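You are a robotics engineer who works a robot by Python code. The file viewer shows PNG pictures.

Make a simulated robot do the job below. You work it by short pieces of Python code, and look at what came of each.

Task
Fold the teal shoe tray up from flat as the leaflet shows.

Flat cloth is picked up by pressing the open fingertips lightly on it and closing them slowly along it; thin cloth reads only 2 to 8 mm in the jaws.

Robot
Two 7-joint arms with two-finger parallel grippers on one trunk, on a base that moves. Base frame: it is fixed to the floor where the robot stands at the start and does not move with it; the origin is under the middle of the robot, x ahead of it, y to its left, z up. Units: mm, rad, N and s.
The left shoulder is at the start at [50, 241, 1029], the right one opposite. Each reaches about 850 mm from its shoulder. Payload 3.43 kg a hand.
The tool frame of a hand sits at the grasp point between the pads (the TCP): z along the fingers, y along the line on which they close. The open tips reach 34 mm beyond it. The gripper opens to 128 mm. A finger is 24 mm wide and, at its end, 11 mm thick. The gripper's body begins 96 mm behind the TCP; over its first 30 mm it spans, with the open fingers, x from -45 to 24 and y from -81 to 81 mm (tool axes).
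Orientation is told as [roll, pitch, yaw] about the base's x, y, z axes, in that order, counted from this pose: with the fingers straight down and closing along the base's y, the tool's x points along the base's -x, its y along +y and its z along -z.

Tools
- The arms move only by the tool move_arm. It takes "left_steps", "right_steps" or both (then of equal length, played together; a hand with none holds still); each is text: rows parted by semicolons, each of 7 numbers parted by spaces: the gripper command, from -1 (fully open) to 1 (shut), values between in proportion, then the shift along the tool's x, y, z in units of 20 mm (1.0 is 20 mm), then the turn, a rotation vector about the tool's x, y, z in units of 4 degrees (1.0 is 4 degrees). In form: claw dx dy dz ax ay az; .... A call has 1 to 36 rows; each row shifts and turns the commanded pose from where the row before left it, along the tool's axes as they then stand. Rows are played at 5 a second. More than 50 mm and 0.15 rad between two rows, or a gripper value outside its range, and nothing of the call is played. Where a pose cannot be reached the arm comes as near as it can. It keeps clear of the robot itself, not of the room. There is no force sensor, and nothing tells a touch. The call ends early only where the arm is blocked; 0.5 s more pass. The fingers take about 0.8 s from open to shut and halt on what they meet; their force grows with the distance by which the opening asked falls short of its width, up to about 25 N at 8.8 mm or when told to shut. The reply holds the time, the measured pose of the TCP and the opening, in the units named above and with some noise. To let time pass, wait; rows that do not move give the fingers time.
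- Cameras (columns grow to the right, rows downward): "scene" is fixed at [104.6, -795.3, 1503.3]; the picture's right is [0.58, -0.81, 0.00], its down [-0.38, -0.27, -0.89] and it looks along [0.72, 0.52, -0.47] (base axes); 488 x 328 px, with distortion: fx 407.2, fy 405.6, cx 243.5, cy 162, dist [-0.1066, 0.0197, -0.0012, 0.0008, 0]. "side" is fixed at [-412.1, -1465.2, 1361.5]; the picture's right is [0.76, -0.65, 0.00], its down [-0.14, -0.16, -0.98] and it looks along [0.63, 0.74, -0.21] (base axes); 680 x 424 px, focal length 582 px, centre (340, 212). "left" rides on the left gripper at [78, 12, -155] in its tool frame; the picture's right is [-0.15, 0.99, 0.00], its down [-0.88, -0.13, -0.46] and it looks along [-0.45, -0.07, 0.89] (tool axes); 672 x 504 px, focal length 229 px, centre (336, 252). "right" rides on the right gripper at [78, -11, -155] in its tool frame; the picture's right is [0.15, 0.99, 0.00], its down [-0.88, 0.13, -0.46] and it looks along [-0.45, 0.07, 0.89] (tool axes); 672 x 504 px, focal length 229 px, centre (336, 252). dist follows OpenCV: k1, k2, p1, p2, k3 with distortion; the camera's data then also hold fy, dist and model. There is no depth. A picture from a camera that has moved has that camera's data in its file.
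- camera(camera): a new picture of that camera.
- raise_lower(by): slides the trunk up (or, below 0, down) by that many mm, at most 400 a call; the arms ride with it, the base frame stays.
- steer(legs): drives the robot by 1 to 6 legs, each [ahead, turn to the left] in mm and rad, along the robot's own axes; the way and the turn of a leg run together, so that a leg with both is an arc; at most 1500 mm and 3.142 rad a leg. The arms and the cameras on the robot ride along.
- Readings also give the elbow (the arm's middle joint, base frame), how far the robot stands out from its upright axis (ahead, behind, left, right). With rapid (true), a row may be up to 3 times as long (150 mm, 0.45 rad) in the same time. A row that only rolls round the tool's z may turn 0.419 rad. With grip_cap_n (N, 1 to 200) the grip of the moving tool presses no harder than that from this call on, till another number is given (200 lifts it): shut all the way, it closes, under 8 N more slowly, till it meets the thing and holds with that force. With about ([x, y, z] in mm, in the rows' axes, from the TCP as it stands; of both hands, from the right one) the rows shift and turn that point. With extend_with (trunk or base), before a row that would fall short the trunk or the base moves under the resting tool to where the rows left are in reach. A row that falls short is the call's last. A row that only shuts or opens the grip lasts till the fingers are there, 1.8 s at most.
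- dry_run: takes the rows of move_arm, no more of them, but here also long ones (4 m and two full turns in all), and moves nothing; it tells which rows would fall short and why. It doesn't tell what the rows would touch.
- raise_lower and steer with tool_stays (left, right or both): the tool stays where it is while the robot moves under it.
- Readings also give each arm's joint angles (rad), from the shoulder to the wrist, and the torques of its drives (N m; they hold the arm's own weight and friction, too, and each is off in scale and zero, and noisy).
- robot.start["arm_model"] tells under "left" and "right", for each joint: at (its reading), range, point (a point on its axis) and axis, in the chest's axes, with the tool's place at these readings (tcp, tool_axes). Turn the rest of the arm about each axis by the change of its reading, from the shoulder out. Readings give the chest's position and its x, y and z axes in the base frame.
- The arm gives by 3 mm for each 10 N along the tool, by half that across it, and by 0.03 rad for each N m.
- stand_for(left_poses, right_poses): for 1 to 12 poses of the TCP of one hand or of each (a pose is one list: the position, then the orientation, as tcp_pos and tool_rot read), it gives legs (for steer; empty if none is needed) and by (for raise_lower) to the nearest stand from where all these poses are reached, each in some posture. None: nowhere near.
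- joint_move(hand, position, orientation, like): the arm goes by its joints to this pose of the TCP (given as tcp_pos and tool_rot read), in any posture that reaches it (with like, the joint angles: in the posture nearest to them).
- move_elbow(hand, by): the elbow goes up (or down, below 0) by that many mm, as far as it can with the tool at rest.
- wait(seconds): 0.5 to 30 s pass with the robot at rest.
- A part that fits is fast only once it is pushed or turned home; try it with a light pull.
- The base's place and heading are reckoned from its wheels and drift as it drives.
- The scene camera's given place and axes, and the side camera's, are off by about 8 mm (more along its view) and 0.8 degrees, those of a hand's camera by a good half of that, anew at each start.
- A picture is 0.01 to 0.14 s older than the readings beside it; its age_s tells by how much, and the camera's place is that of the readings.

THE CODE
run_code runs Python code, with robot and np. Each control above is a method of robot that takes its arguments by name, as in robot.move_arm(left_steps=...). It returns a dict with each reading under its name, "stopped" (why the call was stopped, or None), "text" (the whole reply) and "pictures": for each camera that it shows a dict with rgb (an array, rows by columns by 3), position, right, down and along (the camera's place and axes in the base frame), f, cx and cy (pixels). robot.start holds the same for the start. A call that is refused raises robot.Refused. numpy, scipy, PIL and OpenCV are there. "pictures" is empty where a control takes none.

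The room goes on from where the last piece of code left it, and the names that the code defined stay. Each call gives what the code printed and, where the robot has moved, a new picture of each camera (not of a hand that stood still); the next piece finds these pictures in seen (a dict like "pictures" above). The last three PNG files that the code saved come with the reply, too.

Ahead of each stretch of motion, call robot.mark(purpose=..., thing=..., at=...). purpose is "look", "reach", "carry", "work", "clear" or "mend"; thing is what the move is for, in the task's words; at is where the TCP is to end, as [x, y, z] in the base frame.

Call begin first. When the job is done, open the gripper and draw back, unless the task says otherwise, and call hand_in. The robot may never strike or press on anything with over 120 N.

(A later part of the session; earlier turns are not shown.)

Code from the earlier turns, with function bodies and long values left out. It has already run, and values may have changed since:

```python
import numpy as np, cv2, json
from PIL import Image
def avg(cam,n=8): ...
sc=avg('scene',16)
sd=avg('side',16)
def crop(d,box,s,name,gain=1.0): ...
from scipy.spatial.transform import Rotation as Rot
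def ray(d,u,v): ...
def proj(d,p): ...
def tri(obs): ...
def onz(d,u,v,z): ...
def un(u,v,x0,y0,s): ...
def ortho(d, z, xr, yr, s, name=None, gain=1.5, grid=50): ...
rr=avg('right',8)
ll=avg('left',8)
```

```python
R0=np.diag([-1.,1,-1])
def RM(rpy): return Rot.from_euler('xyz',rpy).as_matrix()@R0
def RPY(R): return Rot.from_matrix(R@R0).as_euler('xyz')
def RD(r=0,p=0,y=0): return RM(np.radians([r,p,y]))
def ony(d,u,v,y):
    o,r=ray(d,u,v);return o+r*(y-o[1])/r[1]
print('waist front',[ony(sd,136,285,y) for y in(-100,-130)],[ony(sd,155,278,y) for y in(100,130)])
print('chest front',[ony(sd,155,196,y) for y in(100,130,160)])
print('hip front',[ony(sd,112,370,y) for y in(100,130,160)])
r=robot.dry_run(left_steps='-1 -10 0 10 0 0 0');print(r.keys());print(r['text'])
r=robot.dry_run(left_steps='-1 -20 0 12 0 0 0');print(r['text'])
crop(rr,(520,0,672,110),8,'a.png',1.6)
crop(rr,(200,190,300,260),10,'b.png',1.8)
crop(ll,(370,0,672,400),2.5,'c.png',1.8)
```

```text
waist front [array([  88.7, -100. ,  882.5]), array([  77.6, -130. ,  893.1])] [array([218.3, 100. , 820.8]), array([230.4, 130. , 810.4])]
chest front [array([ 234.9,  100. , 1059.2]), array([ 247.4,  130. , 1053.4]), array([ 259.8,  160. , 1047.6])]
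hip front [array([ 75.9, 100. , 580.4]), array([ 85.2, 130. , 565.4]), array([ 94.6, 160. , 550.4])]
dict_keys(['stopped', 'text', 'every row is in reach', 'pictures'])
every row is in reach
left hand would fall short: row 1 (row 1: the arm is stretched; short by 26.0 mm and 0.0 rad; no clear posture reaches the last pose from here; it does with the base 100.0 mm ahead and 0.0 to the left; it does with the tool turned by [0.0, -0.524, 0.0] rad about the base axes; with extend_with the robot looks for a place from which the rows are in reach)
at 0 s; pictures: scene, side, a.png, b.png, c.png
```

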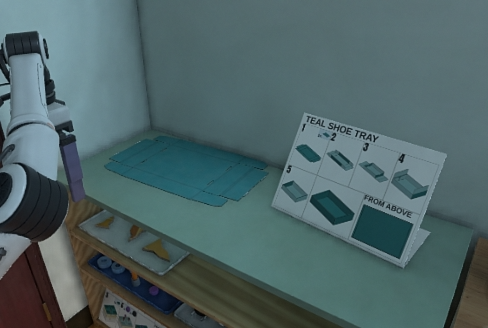

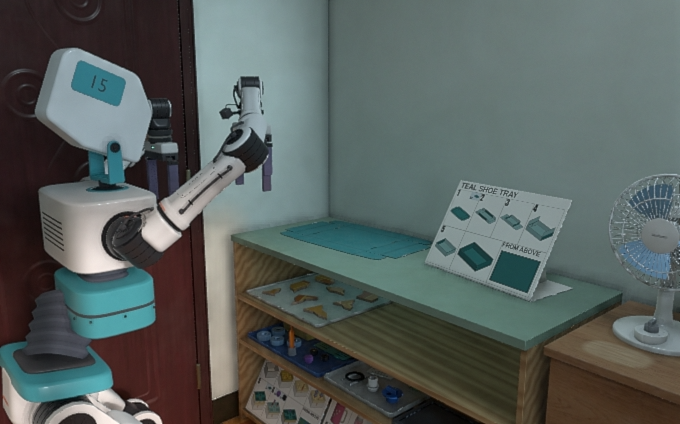

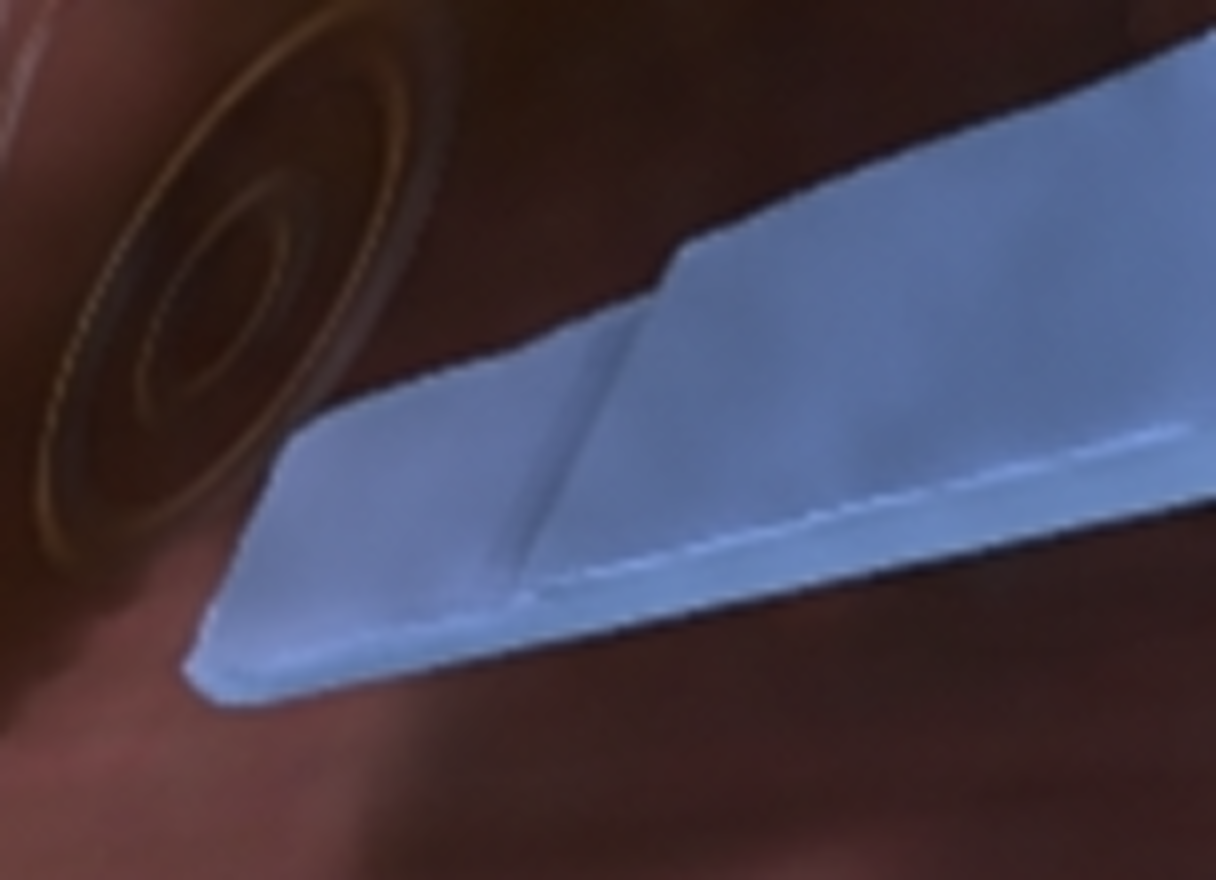

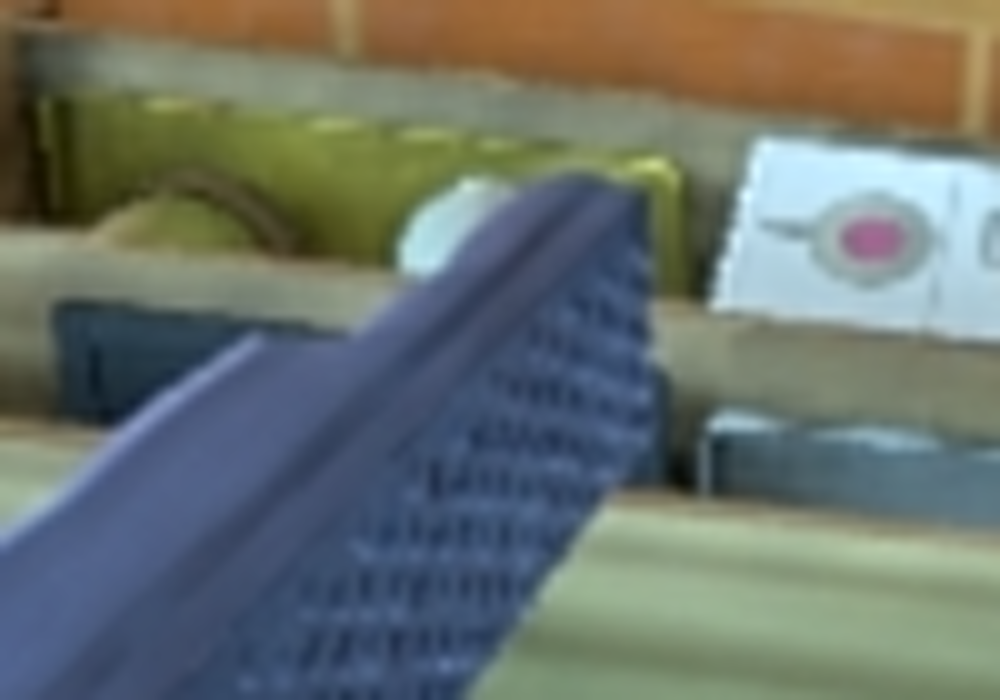

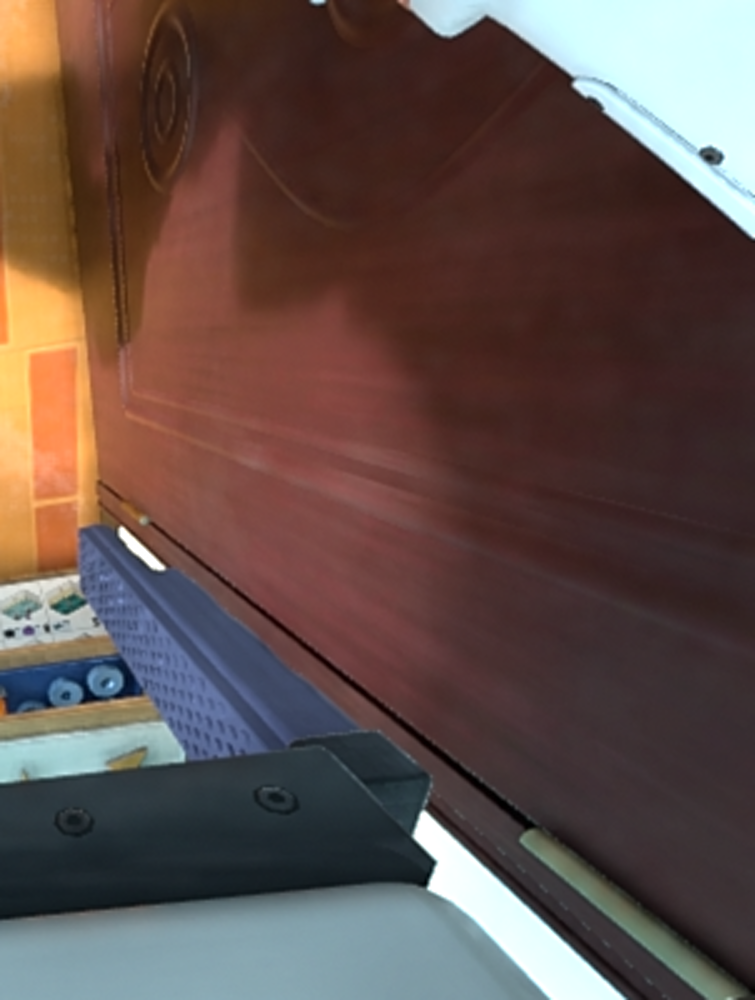

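```python
def planeview(d,o,eu,ev,ur,vr,s,name=None,gain=1.6,grid=5):
    us=np.arange(ur[0],ur[1],1/s);vs=np.arange(vr[0],vr[1],1/s)
    V,U=np.meshgrid(vs,us,indexing='ij')
    pts=np.array(o)+U.reshape(-1,1)*np.array(eu)+V.reshape(-1,1)*np.array(ev)
    uv=proj(d,pts).astype(np.float32)
    im=cv2.remap(d['rgb'].astype(np.float32),uv[:,0].reshape(U.shape),uv[:,1].reshape(U.shape),cv2.INTER_CUBIC)
    im=np.clip(im*gain,0,255).astype(np.uint8).copy()
    if grid:
        for u in np.arange(np.ceil(ur[0]/grid)*grid,ur[1],grid):
            c=int((u-ur[0])*s)
            if round(u/grid)%2==0: cv2.putText(im,'%g'%u,(c-8,12),0,.4,(255,255,0),1)
            for v in np.arange(np.ceil(vr[0]/grid)*grid,vr[1],grid):
                r=int((v-vr[0])*s);cv2.circle(im,(c,r),1,(255,0,0),-1)
                if round(v/grid)%2==0: cv2.putText(im,'%g'%v,(2,r+4),0,.4,(255,255,0),1)
    if name: Image.fromarray(im).save(name)
    return im
S=robot.start
Rr=RM(S['right_tool_rot']);pr=np.array(S['right_tcp_pos']);Rl=RM(S['left_tool_rot']);pl=np.array(S['left_tcp_pos'])
a=planeview(rr,pr+12*Rr[:,0],Rr[:,1],Rr[:,2],(-100,-45),(-50,50),8,gain=2)
b=planeview(rr,pr+12*Rr[:,0],Rr[:,1],Rr[:,2],(45,100),(-50,50),8,gain=2)
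c=planeview(rr,pl-12*Rl[:,0],Rl[:,1],Rl[:,2],(-100,-45),(-50,50),8,gain=2)
Image.fromarray(np.hstack([a,b,c])).save('a.png')
planeview(rr,pl-75*Rl[:,1],Rl[:,0],Rl[:,2],(-35,35),(-50,50),8,'b.png',gain=2);
```

```text
at 0 s; pictures: a.png, b.png
```

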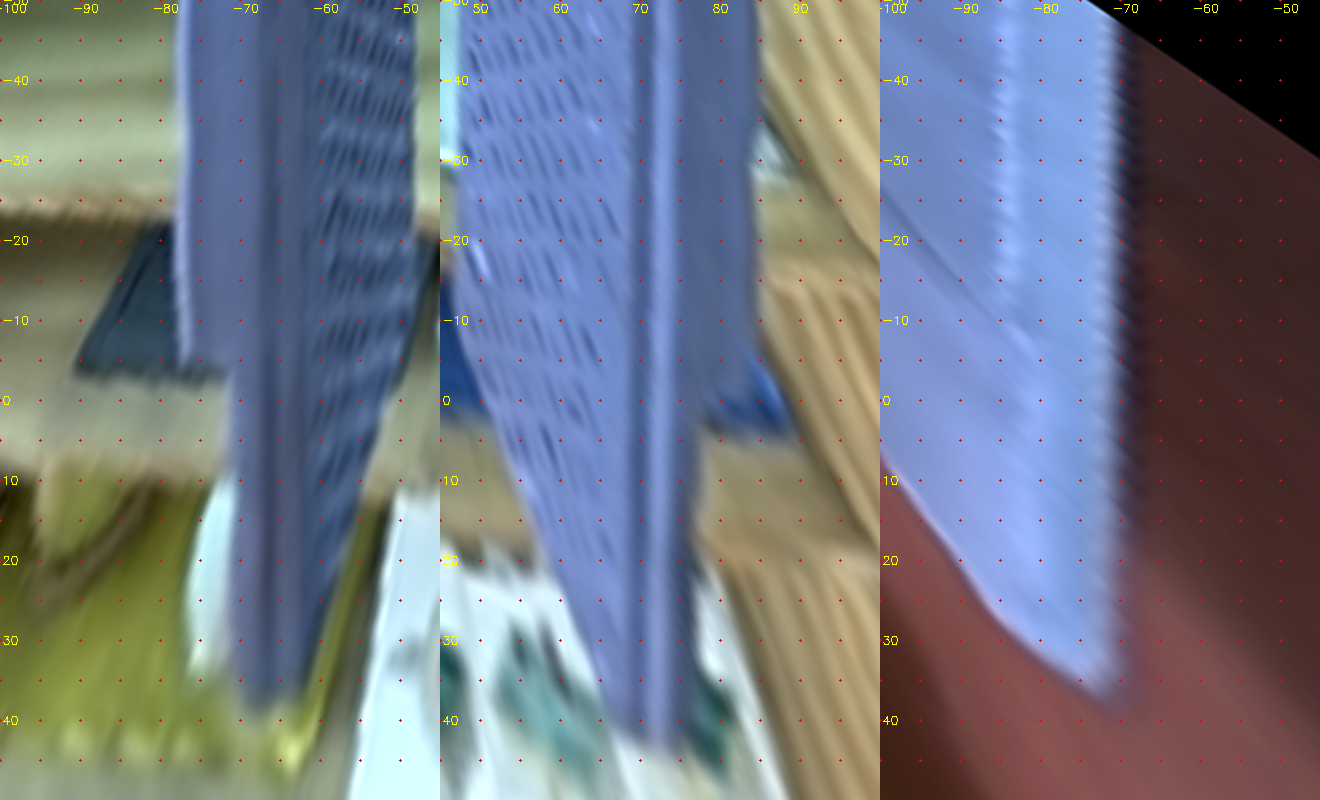

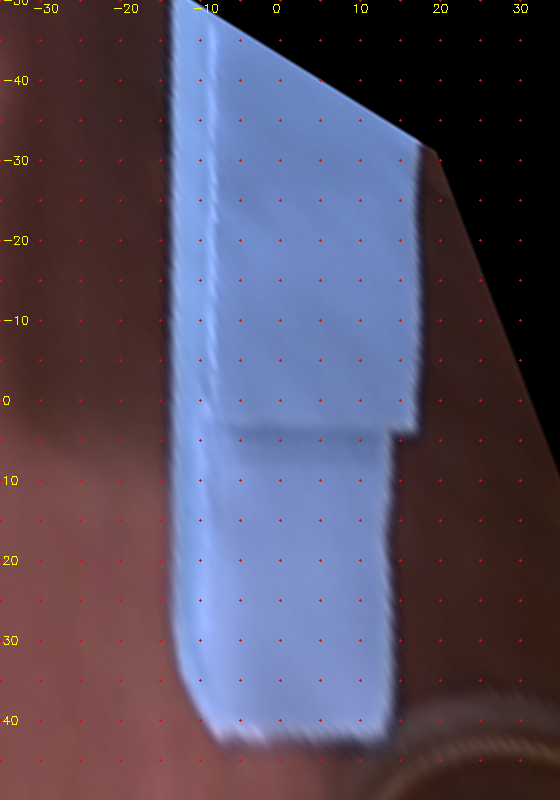

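```python
from scipy.optimize import least_squares
AM=S['arm_model']
def fk(h,q):
    m=AM[h];R=np.eye(3);t=np.zeros(3);pts=[]
    for i in range(7):
        p=np.array(m['point'][i]);a=np.array(m['axis'][i]);a=a/np.linalg.norm(a)
        pts.append(R@p+t)
        Ri=Rot.from_rotvec(a*(q[i]-m['at'][i])).as_matrix()
        t=t+R@(p-Ri@p);R=R@Ri
    return R@np.array(m['tcp'])+t,R@np.array(m['tool_axes']).T,np.array(pts)
def axes(h,q):
    m=AM[h];R=np.eye(3);out=[]
    for i in range(7):
        a=np.array(m['axis'][i]);a=a/np.linalg.norm(a);out.append(R@a)
        R=R@Rot.from_rotvec(a*(q[i]-m['at'][i])).as_matrix()
    return np.array(out)
def ik(h,p,R,q0,elb=None,w=0.01):
    rg=np.array(AM[h]['range'])
    def f(q):
        P,Q,pts=fk(h,q)
        e=[P-p,200*Rot.from_matrix(Q@R.T).as_rotvec()]
        e.append(w*(pts[3]-elb) if elb is not None else 0.3*(q-q0))
        return np.concatenate(e)
    r=least_squares(f,np.clip(q0,rg[:,0]+1e-3,rg[:,1]-1e-3),bounds=(rg[:,0],rg[:,1]))
    P,Q,pts=fk(h,r.x)
    return r.x,np.linalg.norm(P-p),pts[3]
np.set_printoptions(precision=2)
for up in (0,100,180):
  ch=np.array([400,-60,1028.5+up])
  for p,o in [((1000,180,828),(0,-20,0)),((830,150,828),(0,0,0)),((830,370,828),(0,0,0)),((830,370,828),(0,0,90)),((830,370,828),(0,0,-90)),((830,250,900),(0,0,0)),((1010,200,828),(0,0,0)),((650,200,828),(0,0,0))]:
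    q,e,el=ik('left',np.array(p)-ch,RD(*o),np.array(AM['left']['at']),elb=np.array([100,150,-300]))
    print(up,p,o,'err %.1f'%e,q,(el+ch).round())
```

```text
0 (1000, 180, 828) (0, -20, 0) err 0.1 [ 0.89  0.2  -0.23  1.52 -2.82  2.01 -2.91] [700. 239. 853.]
0 (830, 150, 828) (0, 0, 0) err 0.0 [ 1.15  0.73 -0.92  1.92 -1.76  2.01 -2.1 ] [675. 376. 941.]
0 (830, 370, 828) (0, 0, 0) err 0.0 [ 0.82  1.11 -0.46  1.73 -1.84  2.01 -2.76] [569. 455. 942.]
0 (830, 370, 828) (0, 0, 90) err 0.0 [ 0.82  1.11 -0.46  1.73 -1.84  2.01 -1.19] [569. 455. 942.]
0 (830, 370, 828) (0, 0, -90) err 80.3 [ 2.32  0.96 -2.57  2.29 -1.97  1.33 -3.  ] [ 598.  430. 1142.]
0 (830, 250, 900) (0, 0, 0) err 0.0 [ 1.4   1.01 -1.    1.84 -1.54  2.01 -2.33] [ 629.  434. 1009.]
0 (1010, 200, 828) (0, 0, 0) err 0.0 [ 1.25  0.31 -0.59  0.94 -2.41  2.01 -2.86] [739. 264. 951.]
0 (650, 200, 828) (0, 0, 0) err 9.8 [ 0.81  1.12 -0.56  2.51 -1.45  2.01 -1.87] [568. 455. 941.]
100 (1000, 180, 828) (0, -20, 0) err 0.0 [ 0.7   0.21 -0.24  1.49 -2.86  1.78 -2.92] [661. 240. 908.]
100 (830, 150, 828) (0, 0, 0) err 0.0 [ 0.74  0.61 -0.71  1.9  -2.14  2.01 -2.28] [638. 349. 947.]
100 (830, 370, 828) (0, 0, 0) err 0.0 [ 0.43  0.84 -0.12  1.72 -2.22  2.01 -2.94] [556. 411. 948.]
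100 (830, 370, 828) (0, 0, 90) err 0.0 [ 0.43  0.84 -0.12  1.72 -2.22  2.01 -1.37] [556. 411. 948.]
100 (830, 370, 828) (0, 0, -90) err 66.2 [ 2.01  1.   -2.57  2.16 -2.22  1.16 -3.  ] [ 617.  436. 1188.]
100 (830, 250, 900) (0, 0, 0) err 0.0 [ 0.88  0.91 -0.65  1.91 -1.87  2.01 -2.41] [ 613.  419. 1014.]
100 (1010, 200, 828) (0, 0, 0) err 0.0 [ 1.03  0.19 -0.32  0.92 -2.75  1.89 -3.  ] [721. 233. 986.]
100 (650, 200, 828) (0, 0, 0) err 6.9 [ 0.19  0.94 -0.36  2.51 -2.01  2.01 -2.11] [504. 428. 948.]
180 (1000, 180, 828) (0, -20, 0) err 0.0 [ 0.6   0.22 -0.29  1.38 -2.86  1.57 -2.91] [637. 244. 969.]
180 (830, 150, 828) (0, 0, 0) err 0.0 [ 0.43  0.39 -0.45  1.81 -2.57  2.01 -2.58] [588. 290. 952.]
180 (830, 370, 828) (0, 0, 0) err 0.0 [ 0.31  0.78 -0.13  1.63 -2.33  1.82 -3.  ] [ 537.  396. 1002.]
180 (830, 370, 828) (0, 0, 90) err 0.0 [ 0.32  0.47  0.16  1.63 -2.71  2.01 -1.7 ] [554. 325. 954.]
180 (830, 370, 828) (0, 0, -90) err 52.8 [ 1.77  1.03 -2.57  2.01 -2.44  0.93 -3.  ] [ 620.  441. 1226.]
180 (830, 250, 900) (0, 0, 0) err 0.0 [ 0.55  0.75 -0.42  1.88 -2.18  2.01 -2.57] [ 588.  385. 1020.]
180 (1010, 200, 828) (0, 0, 0) err 0.0 [ 0.96  0.19 -0.41  0.79 -2.7   1.68 -3.  ] [ 711.  233. 1049.]
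180 (650, 200, 828) (0, 0, 0) err 0.0 [-0.2   0.6  -0.18  2.44 -2.55  2.01 -2.52] [417. 353. 952.]
at 0 s; pictures: none, as the robot has not moved
```

```python
robot.mark(purpose='reach',thing='teal shoe tray',at=[693,46,1068])
r=robot.steer(legs=[[216.5,-0.425],[216.5,0.422]]);print(r['text'])
```

```text
time: 3.2
left_tcp_pos: [693.1, 41.3, 1068.3]
left_tool_rot: [-0.001, 0.0, -0.012]
left_finger_gap: 127.9
left_joint angles: [2.072, 0.604, -1.112, 1.976, -0.826, 2.011, -1.494]
left_joint torques: [9.41, -1.06, 4.16, -3.2, -0.01, 0.11, 0.04]
left_elbow: [700.2, 307.6, 1164.6]
right_tcp_pos: [845.0, -204.8, 1127.6]
right_tool_rot: [0.0, 0.001, -0.011]
right_finger_gap: 127.7
right_joint angles: [2.292, 0.347, -1.56, 1.23, -0.976, 2.011, -2.117]
right_joint torques: [11.2, 0.56, 3.08, -4.16, -0.03, 0.1, -0.02]
right_elbow: [690.1, -425.4, 1225.3]
trunk travel left (down, up): [-200.0, 201.0]
robot x, y, heading: [419.0, -92.8, -0.016]
stands out: [474.0, 280.0, 471.0, 390.0]
chest position: [419.1, -92.2, 1028.8]
chest axes: [[0.9999, -0.0111, -0.0003], [0.0111, 0.9999, -0.0001], [0.0003, 0.0001, 1.0]]
at 3 s; pictures: scene, right, left, side
```

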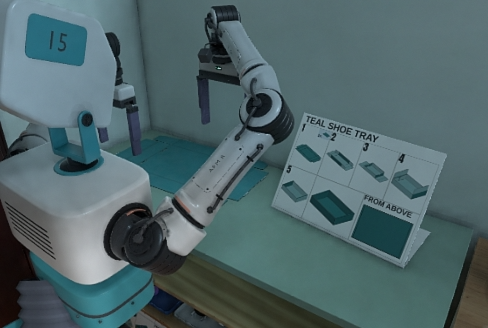

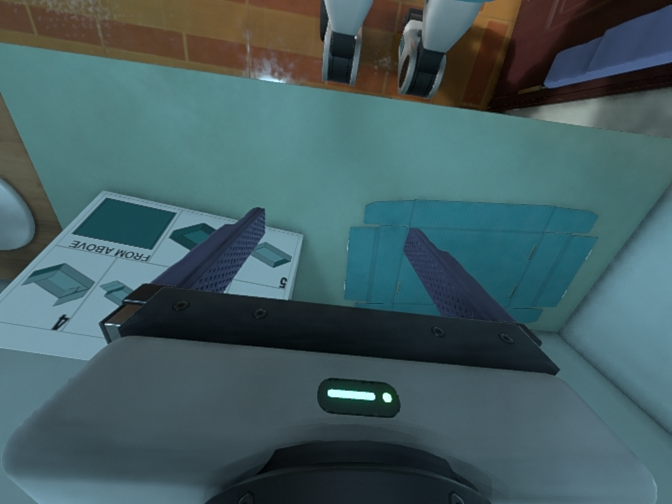

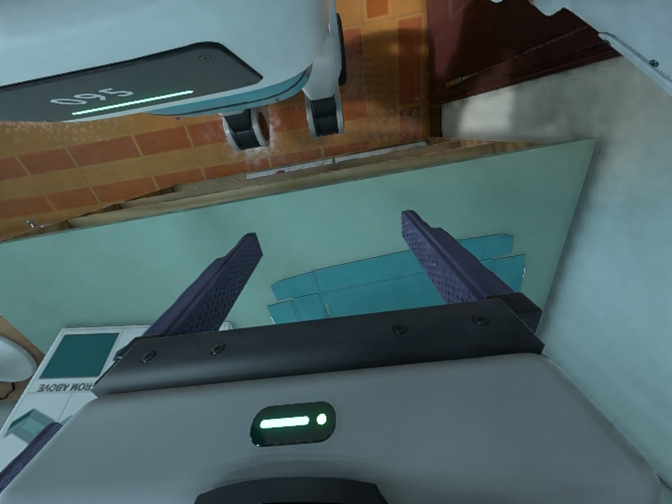

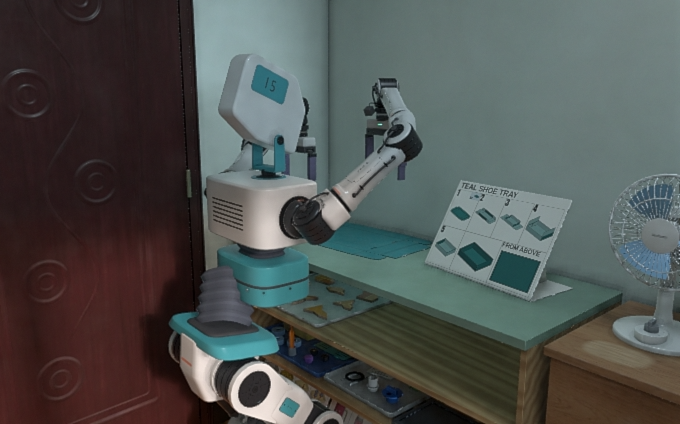

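```python
def shot(cam,n=6):
    rs=[robot.camera(camera=cam) for i in range(n)]
    ims=[r['pictures'][cam] for r in rs]
    d=dict(ims[0]); d['rgb']=np.mean([i['rgb'].astype(float) for i in ims],0)
    for k in('position','right','down','along'): d[k]=np.mean([i[k] for i in ims],0)
    d['reply']=rs[-1]
    return d
r1=shot('right',12);l1=shot('left',12)
print(r1['reply']['text'])
print([robot.camera(camera='right')['pictures']['right']['position'] for i in range(4)])
ortho(r1,795,(650,1300),(-350,560),1.45,'a.png',gain=1.7);
ortho(l1,795,(650,1300),(-350,560),1.45,'b.png',gain=1.7);
crop(r1,(335,190,615,330),5,'c.png',1.7)
```

```text
taken
[array([ 767.5, -215. , 1283.2]), array([ 767.5, -215. , 1283.2]), array([ 767.5, -215. , 1283.2]), array([ 767.5, -215. , 1283.2])]
at 3 s; pictures: a.png, b.png, c.png
```

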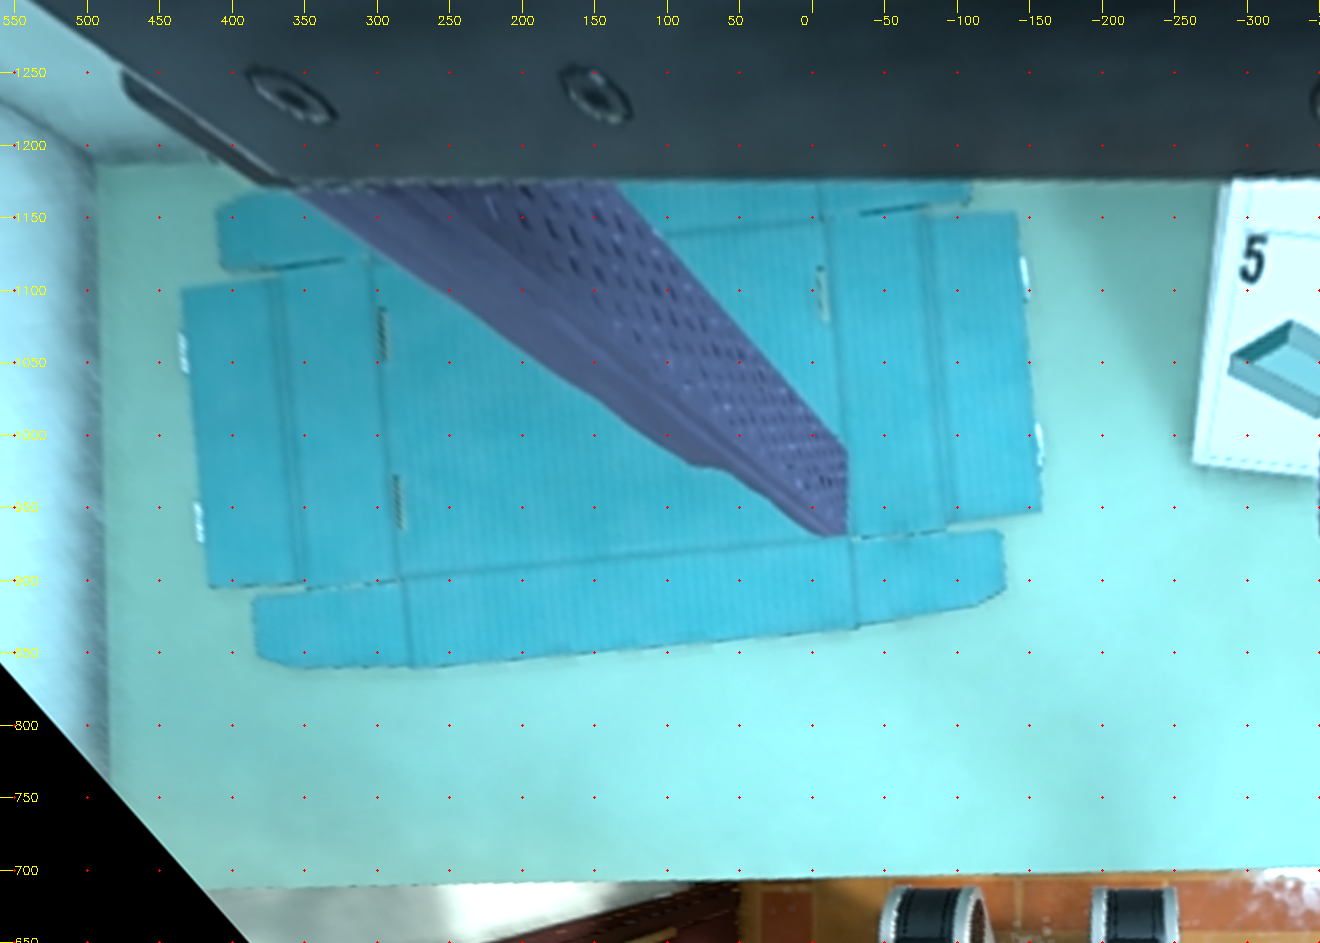

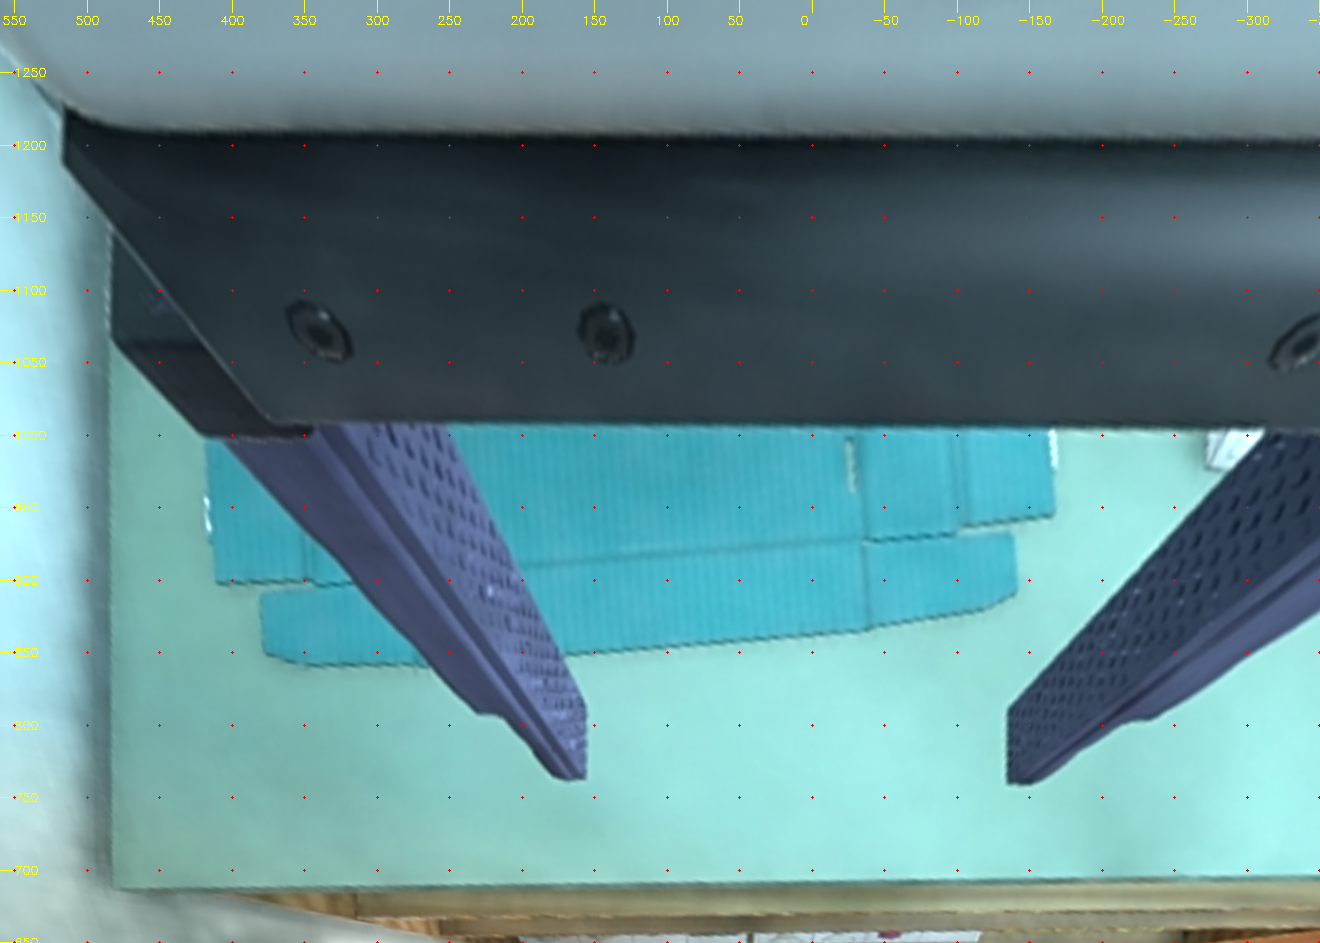

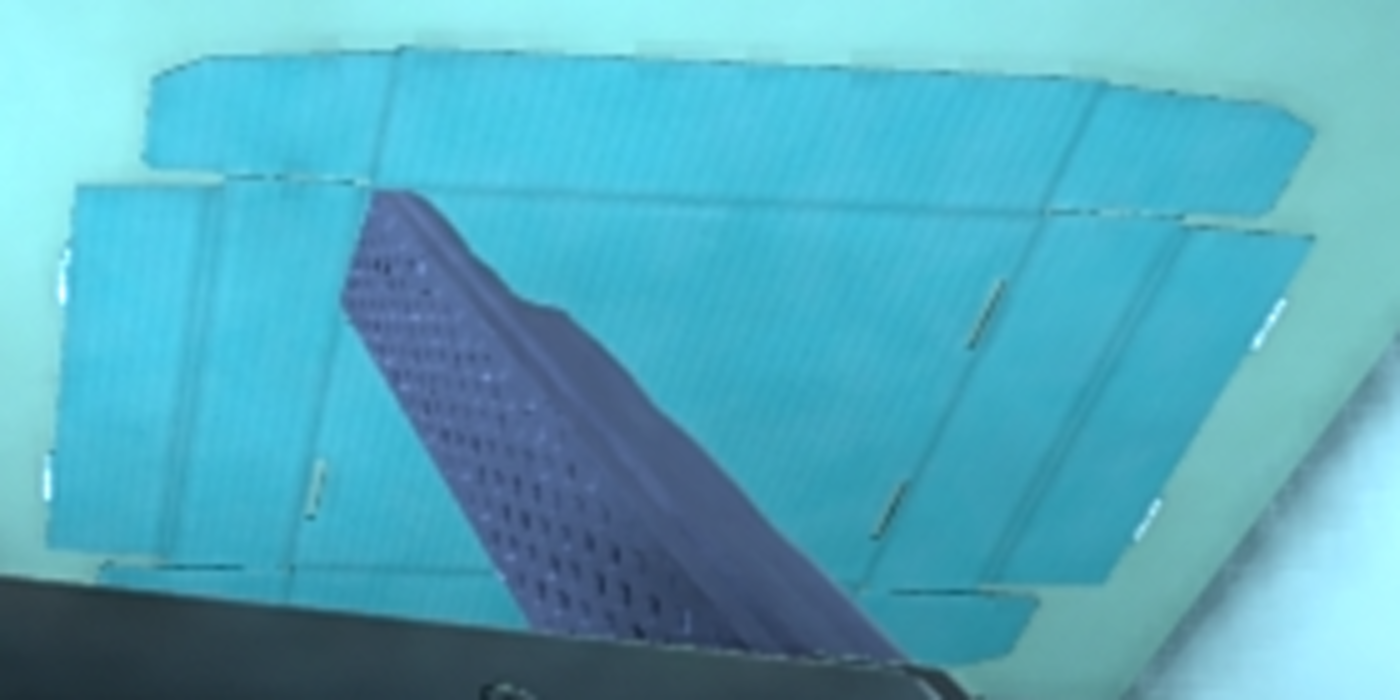

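```python
def o2w(c,r,xr=(650,1300),yr=(-350,560),s=1.45,z=795): return np.array([xr[1]-r/s,yr[1]-c/s,z])
cp={'innR':((1042,511),(1055,515)),'earR':((1001,532),(1013,533)),'earR2':((1006,589),(1018,594)),'wallR':((858,629),(870,631)),'earL2':((257,658),(264,654)),'earL':((252,597),(260,593)),'innL':((209,587),(216,583)),'notchR':((946,532),(957,533))}
for k,(a,b) in cp.items():
    print(k,tri([(r1,*proj(r1,o2w(*a))[0]),(l1,*proj(l1,o2w(*b))[0])]))
# fingertip positions in both cameras against the nominal model
for d,h,tp,rt in((r1,'right',r['right_tcp_pos'],r['right_tool_rot']),(l1,'left',r['left_tcp_pos'],r['left_tool_rot'])): pass
print(S['right_tcp_pos'],(rr['position']-pr)@Rr,(ll['position']-pl)@Rl)
for d,p,R in((rr,pr,Rr),(ll,pl,Rl)):
    print(proj(d,[p+R@np.array(v) for v in[(12,-64,34),(-12,-64,34),(12,64,34),(-12,64,34)]]))
crop(r1,(240,195,280,250),14,'a.png',1.8);crop(r1,(395,215,435,270),14,'b.png',1.8)
a=np.hstack([np.array(Image.open('a.png')),np.array(Image.open('b.png'))]);Image.fromarray(a).save('a.png')
crop(l1,(230,220,270,275),14,'b.png',1.8);crop(l1,(390,200,430,255),14,'c.png',1.8)
a=np.hstack([np.array(Image.open('b.png')),np.array(Image.open('c.png'))]);Image.fromarray(a).save('b.png')
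import os;os.remove('c.png')
```

```text
innR (array([ 941.01, -161.54,  804.5 ]), [3.3, 3.3])
earR (array([ 927.66, -133.38,  804.7 ]), [2.3, 2.3])
earR2 (array([ 888.61, -137.05,  803.07]), [3.5, 3.5])
wallR (array([862.08, -36.84, 804.15]), [2.6, 2.6])
earL2 (array([844.49, 371.56, 803.81]), [0.3, 0.3])
earL (array([885.53, 374.02, 804.36]), [0.5, 0.5])
innL (array([892.57, 404.12, 803.72]), [0.3, 0.3])
notchR (array([928.12, -95.97, 803.87]), [2.2, 2.2])
[426.7, -108.7, 1128.2] [  76.73  -10.11 -153.61] [  78.4    10.64 -155.51]
[[261.01 209.25]
 [260.99 235.32]
 [408.4  230.38]
 [400.83 254.29]]
[[263.41 231.74]
 [270.82 255.35]
 [408.93 211.19]
 [409.01 236.83]]
at 3 s; pictures: a.png, b.png
```

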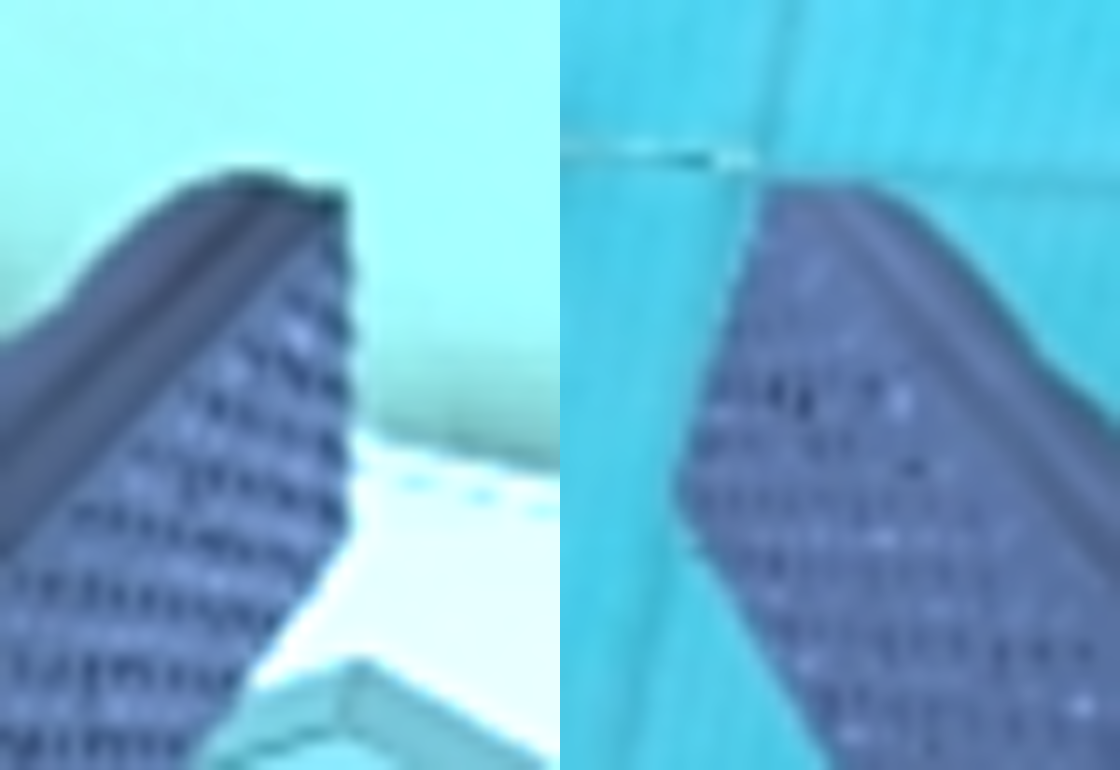

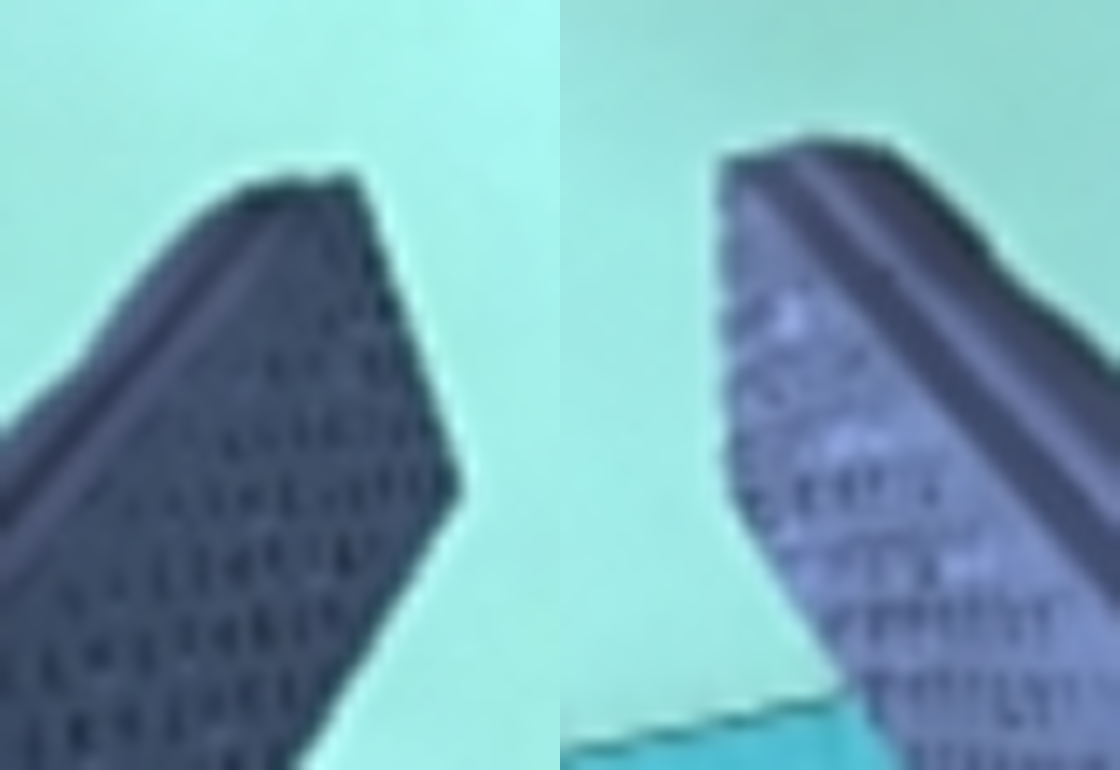

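```python
from scipy.spatial.transform import Slerp
CMD={};LAST={}
def sync(r,hands=('left','right')):
    for h in hands:
        g=CMD[h][2] if h in CMD else 128.
        CMD[h]=[np.array(r[h+'_tcp_pos'],float),RM(r[h+'_tool_rot']),g]
def gcmd(gap): return float(np.clip(1-gap/64.,-1,1))
def torows(h,poses):
    p,R,g=CMD[h];rows=[]
    for P,Q,G in poses:
        d=R.T@(np.array(P)-p)/20;a=np.degrees(Rot.from_matrix(R.T@Q).as_rotvec())/4
        rows.append(' '.join('%.4f'%v for v in[gcmd(G),*d,*a]));p,R=np.array(P,float),Q
    return ';'.join(rows)
def seg(a,b,n,ease=True):
    s=Slerp([0,1],Rot.from_matrix([a[1],b[1]]));out=[]
    for i in range(1,n+1):
        t=i/n
        if ease: t=0.5*t+0.5*(0.5-0.5*np.cos(np.pi*t))
        out.append([np.array(a[0])*(1-t)+np.array(b[0])*t,s(t).as_matrix(),a[2]*(1-t)+b[2]*t])
    return out
def path(h,*legs,ease=False,start=None):
    cur=start or CMD[h];out=[]
    for P,Q,G,n in legs:
        nx=[np.array(P,float) if P is not None else cur[0],Q if Q is not None else cur[1],G if G is not None else cur[2]]
        out+=seg(cur,nx,n,ease);cur=nx
    return out
def pack(L,Rr):
    n=max(len(L or []),len(Rr or []));kw={};ps={}
    for h,x in(('left',L),('right',Rr)):
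        if x: x=list(x)+[x[-1]]*(n-len(x));kw[h+'_steps']=torows(h,x);ps[h]=x
    return kw,ps
def dry(L=None,Rr=None):
    kw,ps=pack(L,Rr);t=robot.dry_run(**kw)['text'];print(t);return t.startswith('every row')
LOG=[]
def report(r):
    print('t',r['time'],'stopped',r['stopped'],'chest',r['chest position'])
    for h in('left','right'):
        p=np.array(r[h+'_tcp_pos']);e=np.degrees(Rot.from_matrix(RM(r[h+'_tool_rot'])@CMD[h][1].T).as_rotvec())
        print(h,p,'rpy',np.degrees(r[h+'_tool_rot']).round(1),'meas-cmd',(p-CMD[h][0]).round(1),e.round(1),'gap',r[h+'_finger_gap'],'elbow',r[h+'_elbow']);print('   q',r[h+'_joint angles'],'tau',r[h+'_joint torques'])
def go(L=None,Rr=None,check=True,**k):
    kw,ps=pack(L,Rr)
    if check:
        t=robot.dry_run(**kw)['text']
        if not t.startswith('every row'): print('NOT MOVED:',t);return None
    r=robot.move_arm(**kw,**k)
    for h,x in ps.items(): CMD[h]=list(x[-1])
    LOG.append((r,{h:list(CMD[h]) for h in CMD}));LAST['r']=r
    report(r)
    if r['stopped']: print(r['text'])
    return r
robot.mark(purpose='reach',thing='teal shoe tray',at=[1013,211,890])
r=robot.raise_lower(by=160,tool_stays='both');print(r['text']);sync(r)
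L=path('left',((1013,211,890),RD(0,0,5),110,13),ease=True)
Rr=path('right',((915,-120,960),RD(0,0,-85),128,14),ease=True)
dry(L,Rr)
```

```text
time: 6.1
left_tcp_pos: [694.7, 40.3, 1066.9]
left_tool_rot: [-0.001, 0.0, -0.012]
left_finger_gap: 127.9
left_joint angles: [1.773, 0.716, -1.292, 2.351, -1.166, 1.747, -1.449]
left_joint torques: [9.89, 0.23, 4.95, -2.07, 0.09, 0.13, 0.05]
left_elbow: [715.3, 333.1, 1242.9]
right_tcp_pos: [845.1, -205.2, 1126.5]
right_tool_rot: [0.0, 0.001, -0.011]
right_finger_gap: 127.7
right_joint angles: [2.077, 0.513, -1.665, 1.686, -1.115, 1.677, -1.967]
right_joint torques: [11.97, 0.28, 4.56, -3.88, 0.12, 0.17, -0.04]
right_elbow: [711.7, -472.0, 1323.8]
trunk travel left (down, up): [-360.0, 41.0]
robot x, y, heading: [423.2, -94.2, -0.01]
stands out: [472.0, 280.0, 495.0, 437.0]
chest position: [419.7, -93.4, 1187.3]
chest axes: [[0.9999, -0.0107, 0.0001], [0.0107, 0.9999, 0.0], [-0.0001, 0.0, 1.0]]
every row is in reach
at 6 s; pictures: scene, side
```

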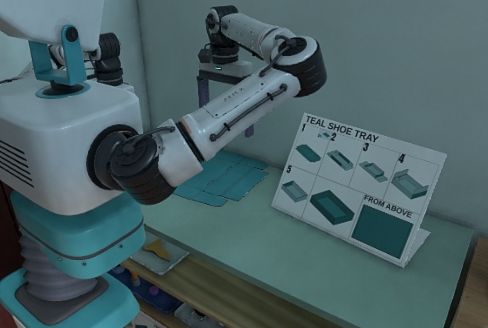

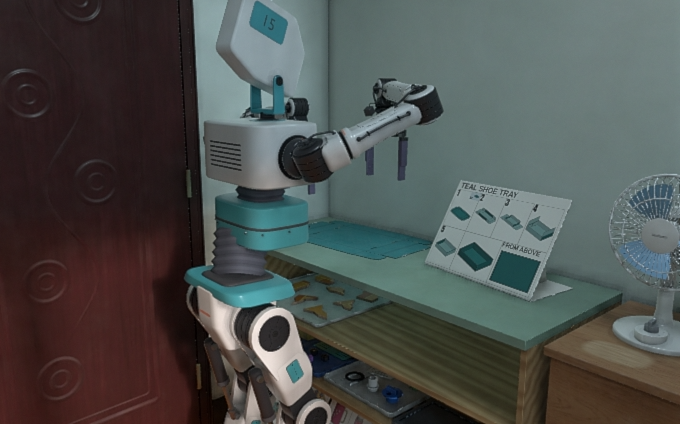

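```python
r=go(L,Rr)
r2=shot('right',8);l2=shot('left',8)
ortho(r2,800,(650,1300),(-350,560),1.45,'a.png',gain=1.7);
ortho(l2,800,(650,1300),(-350,560),1.45,'b.png',gain=1.7);
```

```text
t 9.7 stopped None chest [419.8, -93.4, 1187.2]
left [1010.8  212.   890.5] rpy [-0.1 -0.2  5. ] meas-cmd [-2.2  1.   0.5] [-0.1 -0.2 -0. ] gap 109.8 elbow [728.9, 318.0, 1150.9]
   q [1.414, 0.651, -1.48, 1.068, -1.679, 1.501, -2.63] tau [15.45, 1.47, 5.6, 0.99, 0.01, 0.13, 0.06]
right [ 915.4 -120.2  961.3] rpy [ -0.1  -0.1 -84.8] meas-cmd [ 0.4 -0.2  1.3] [-0.1  0.   0.2] gap 127.7 elbow [766.6, -370.7, 1266.4]
   q [1.852, 0.166, -1.95, 1.372, -1.223, 1.316, -0.565] tau [14.55, 1.6, 4.43, -2.84, 0.06, 0.06, -0.12]
at 10 s; pictures: scene, right, left, side, a.png, b.png
```

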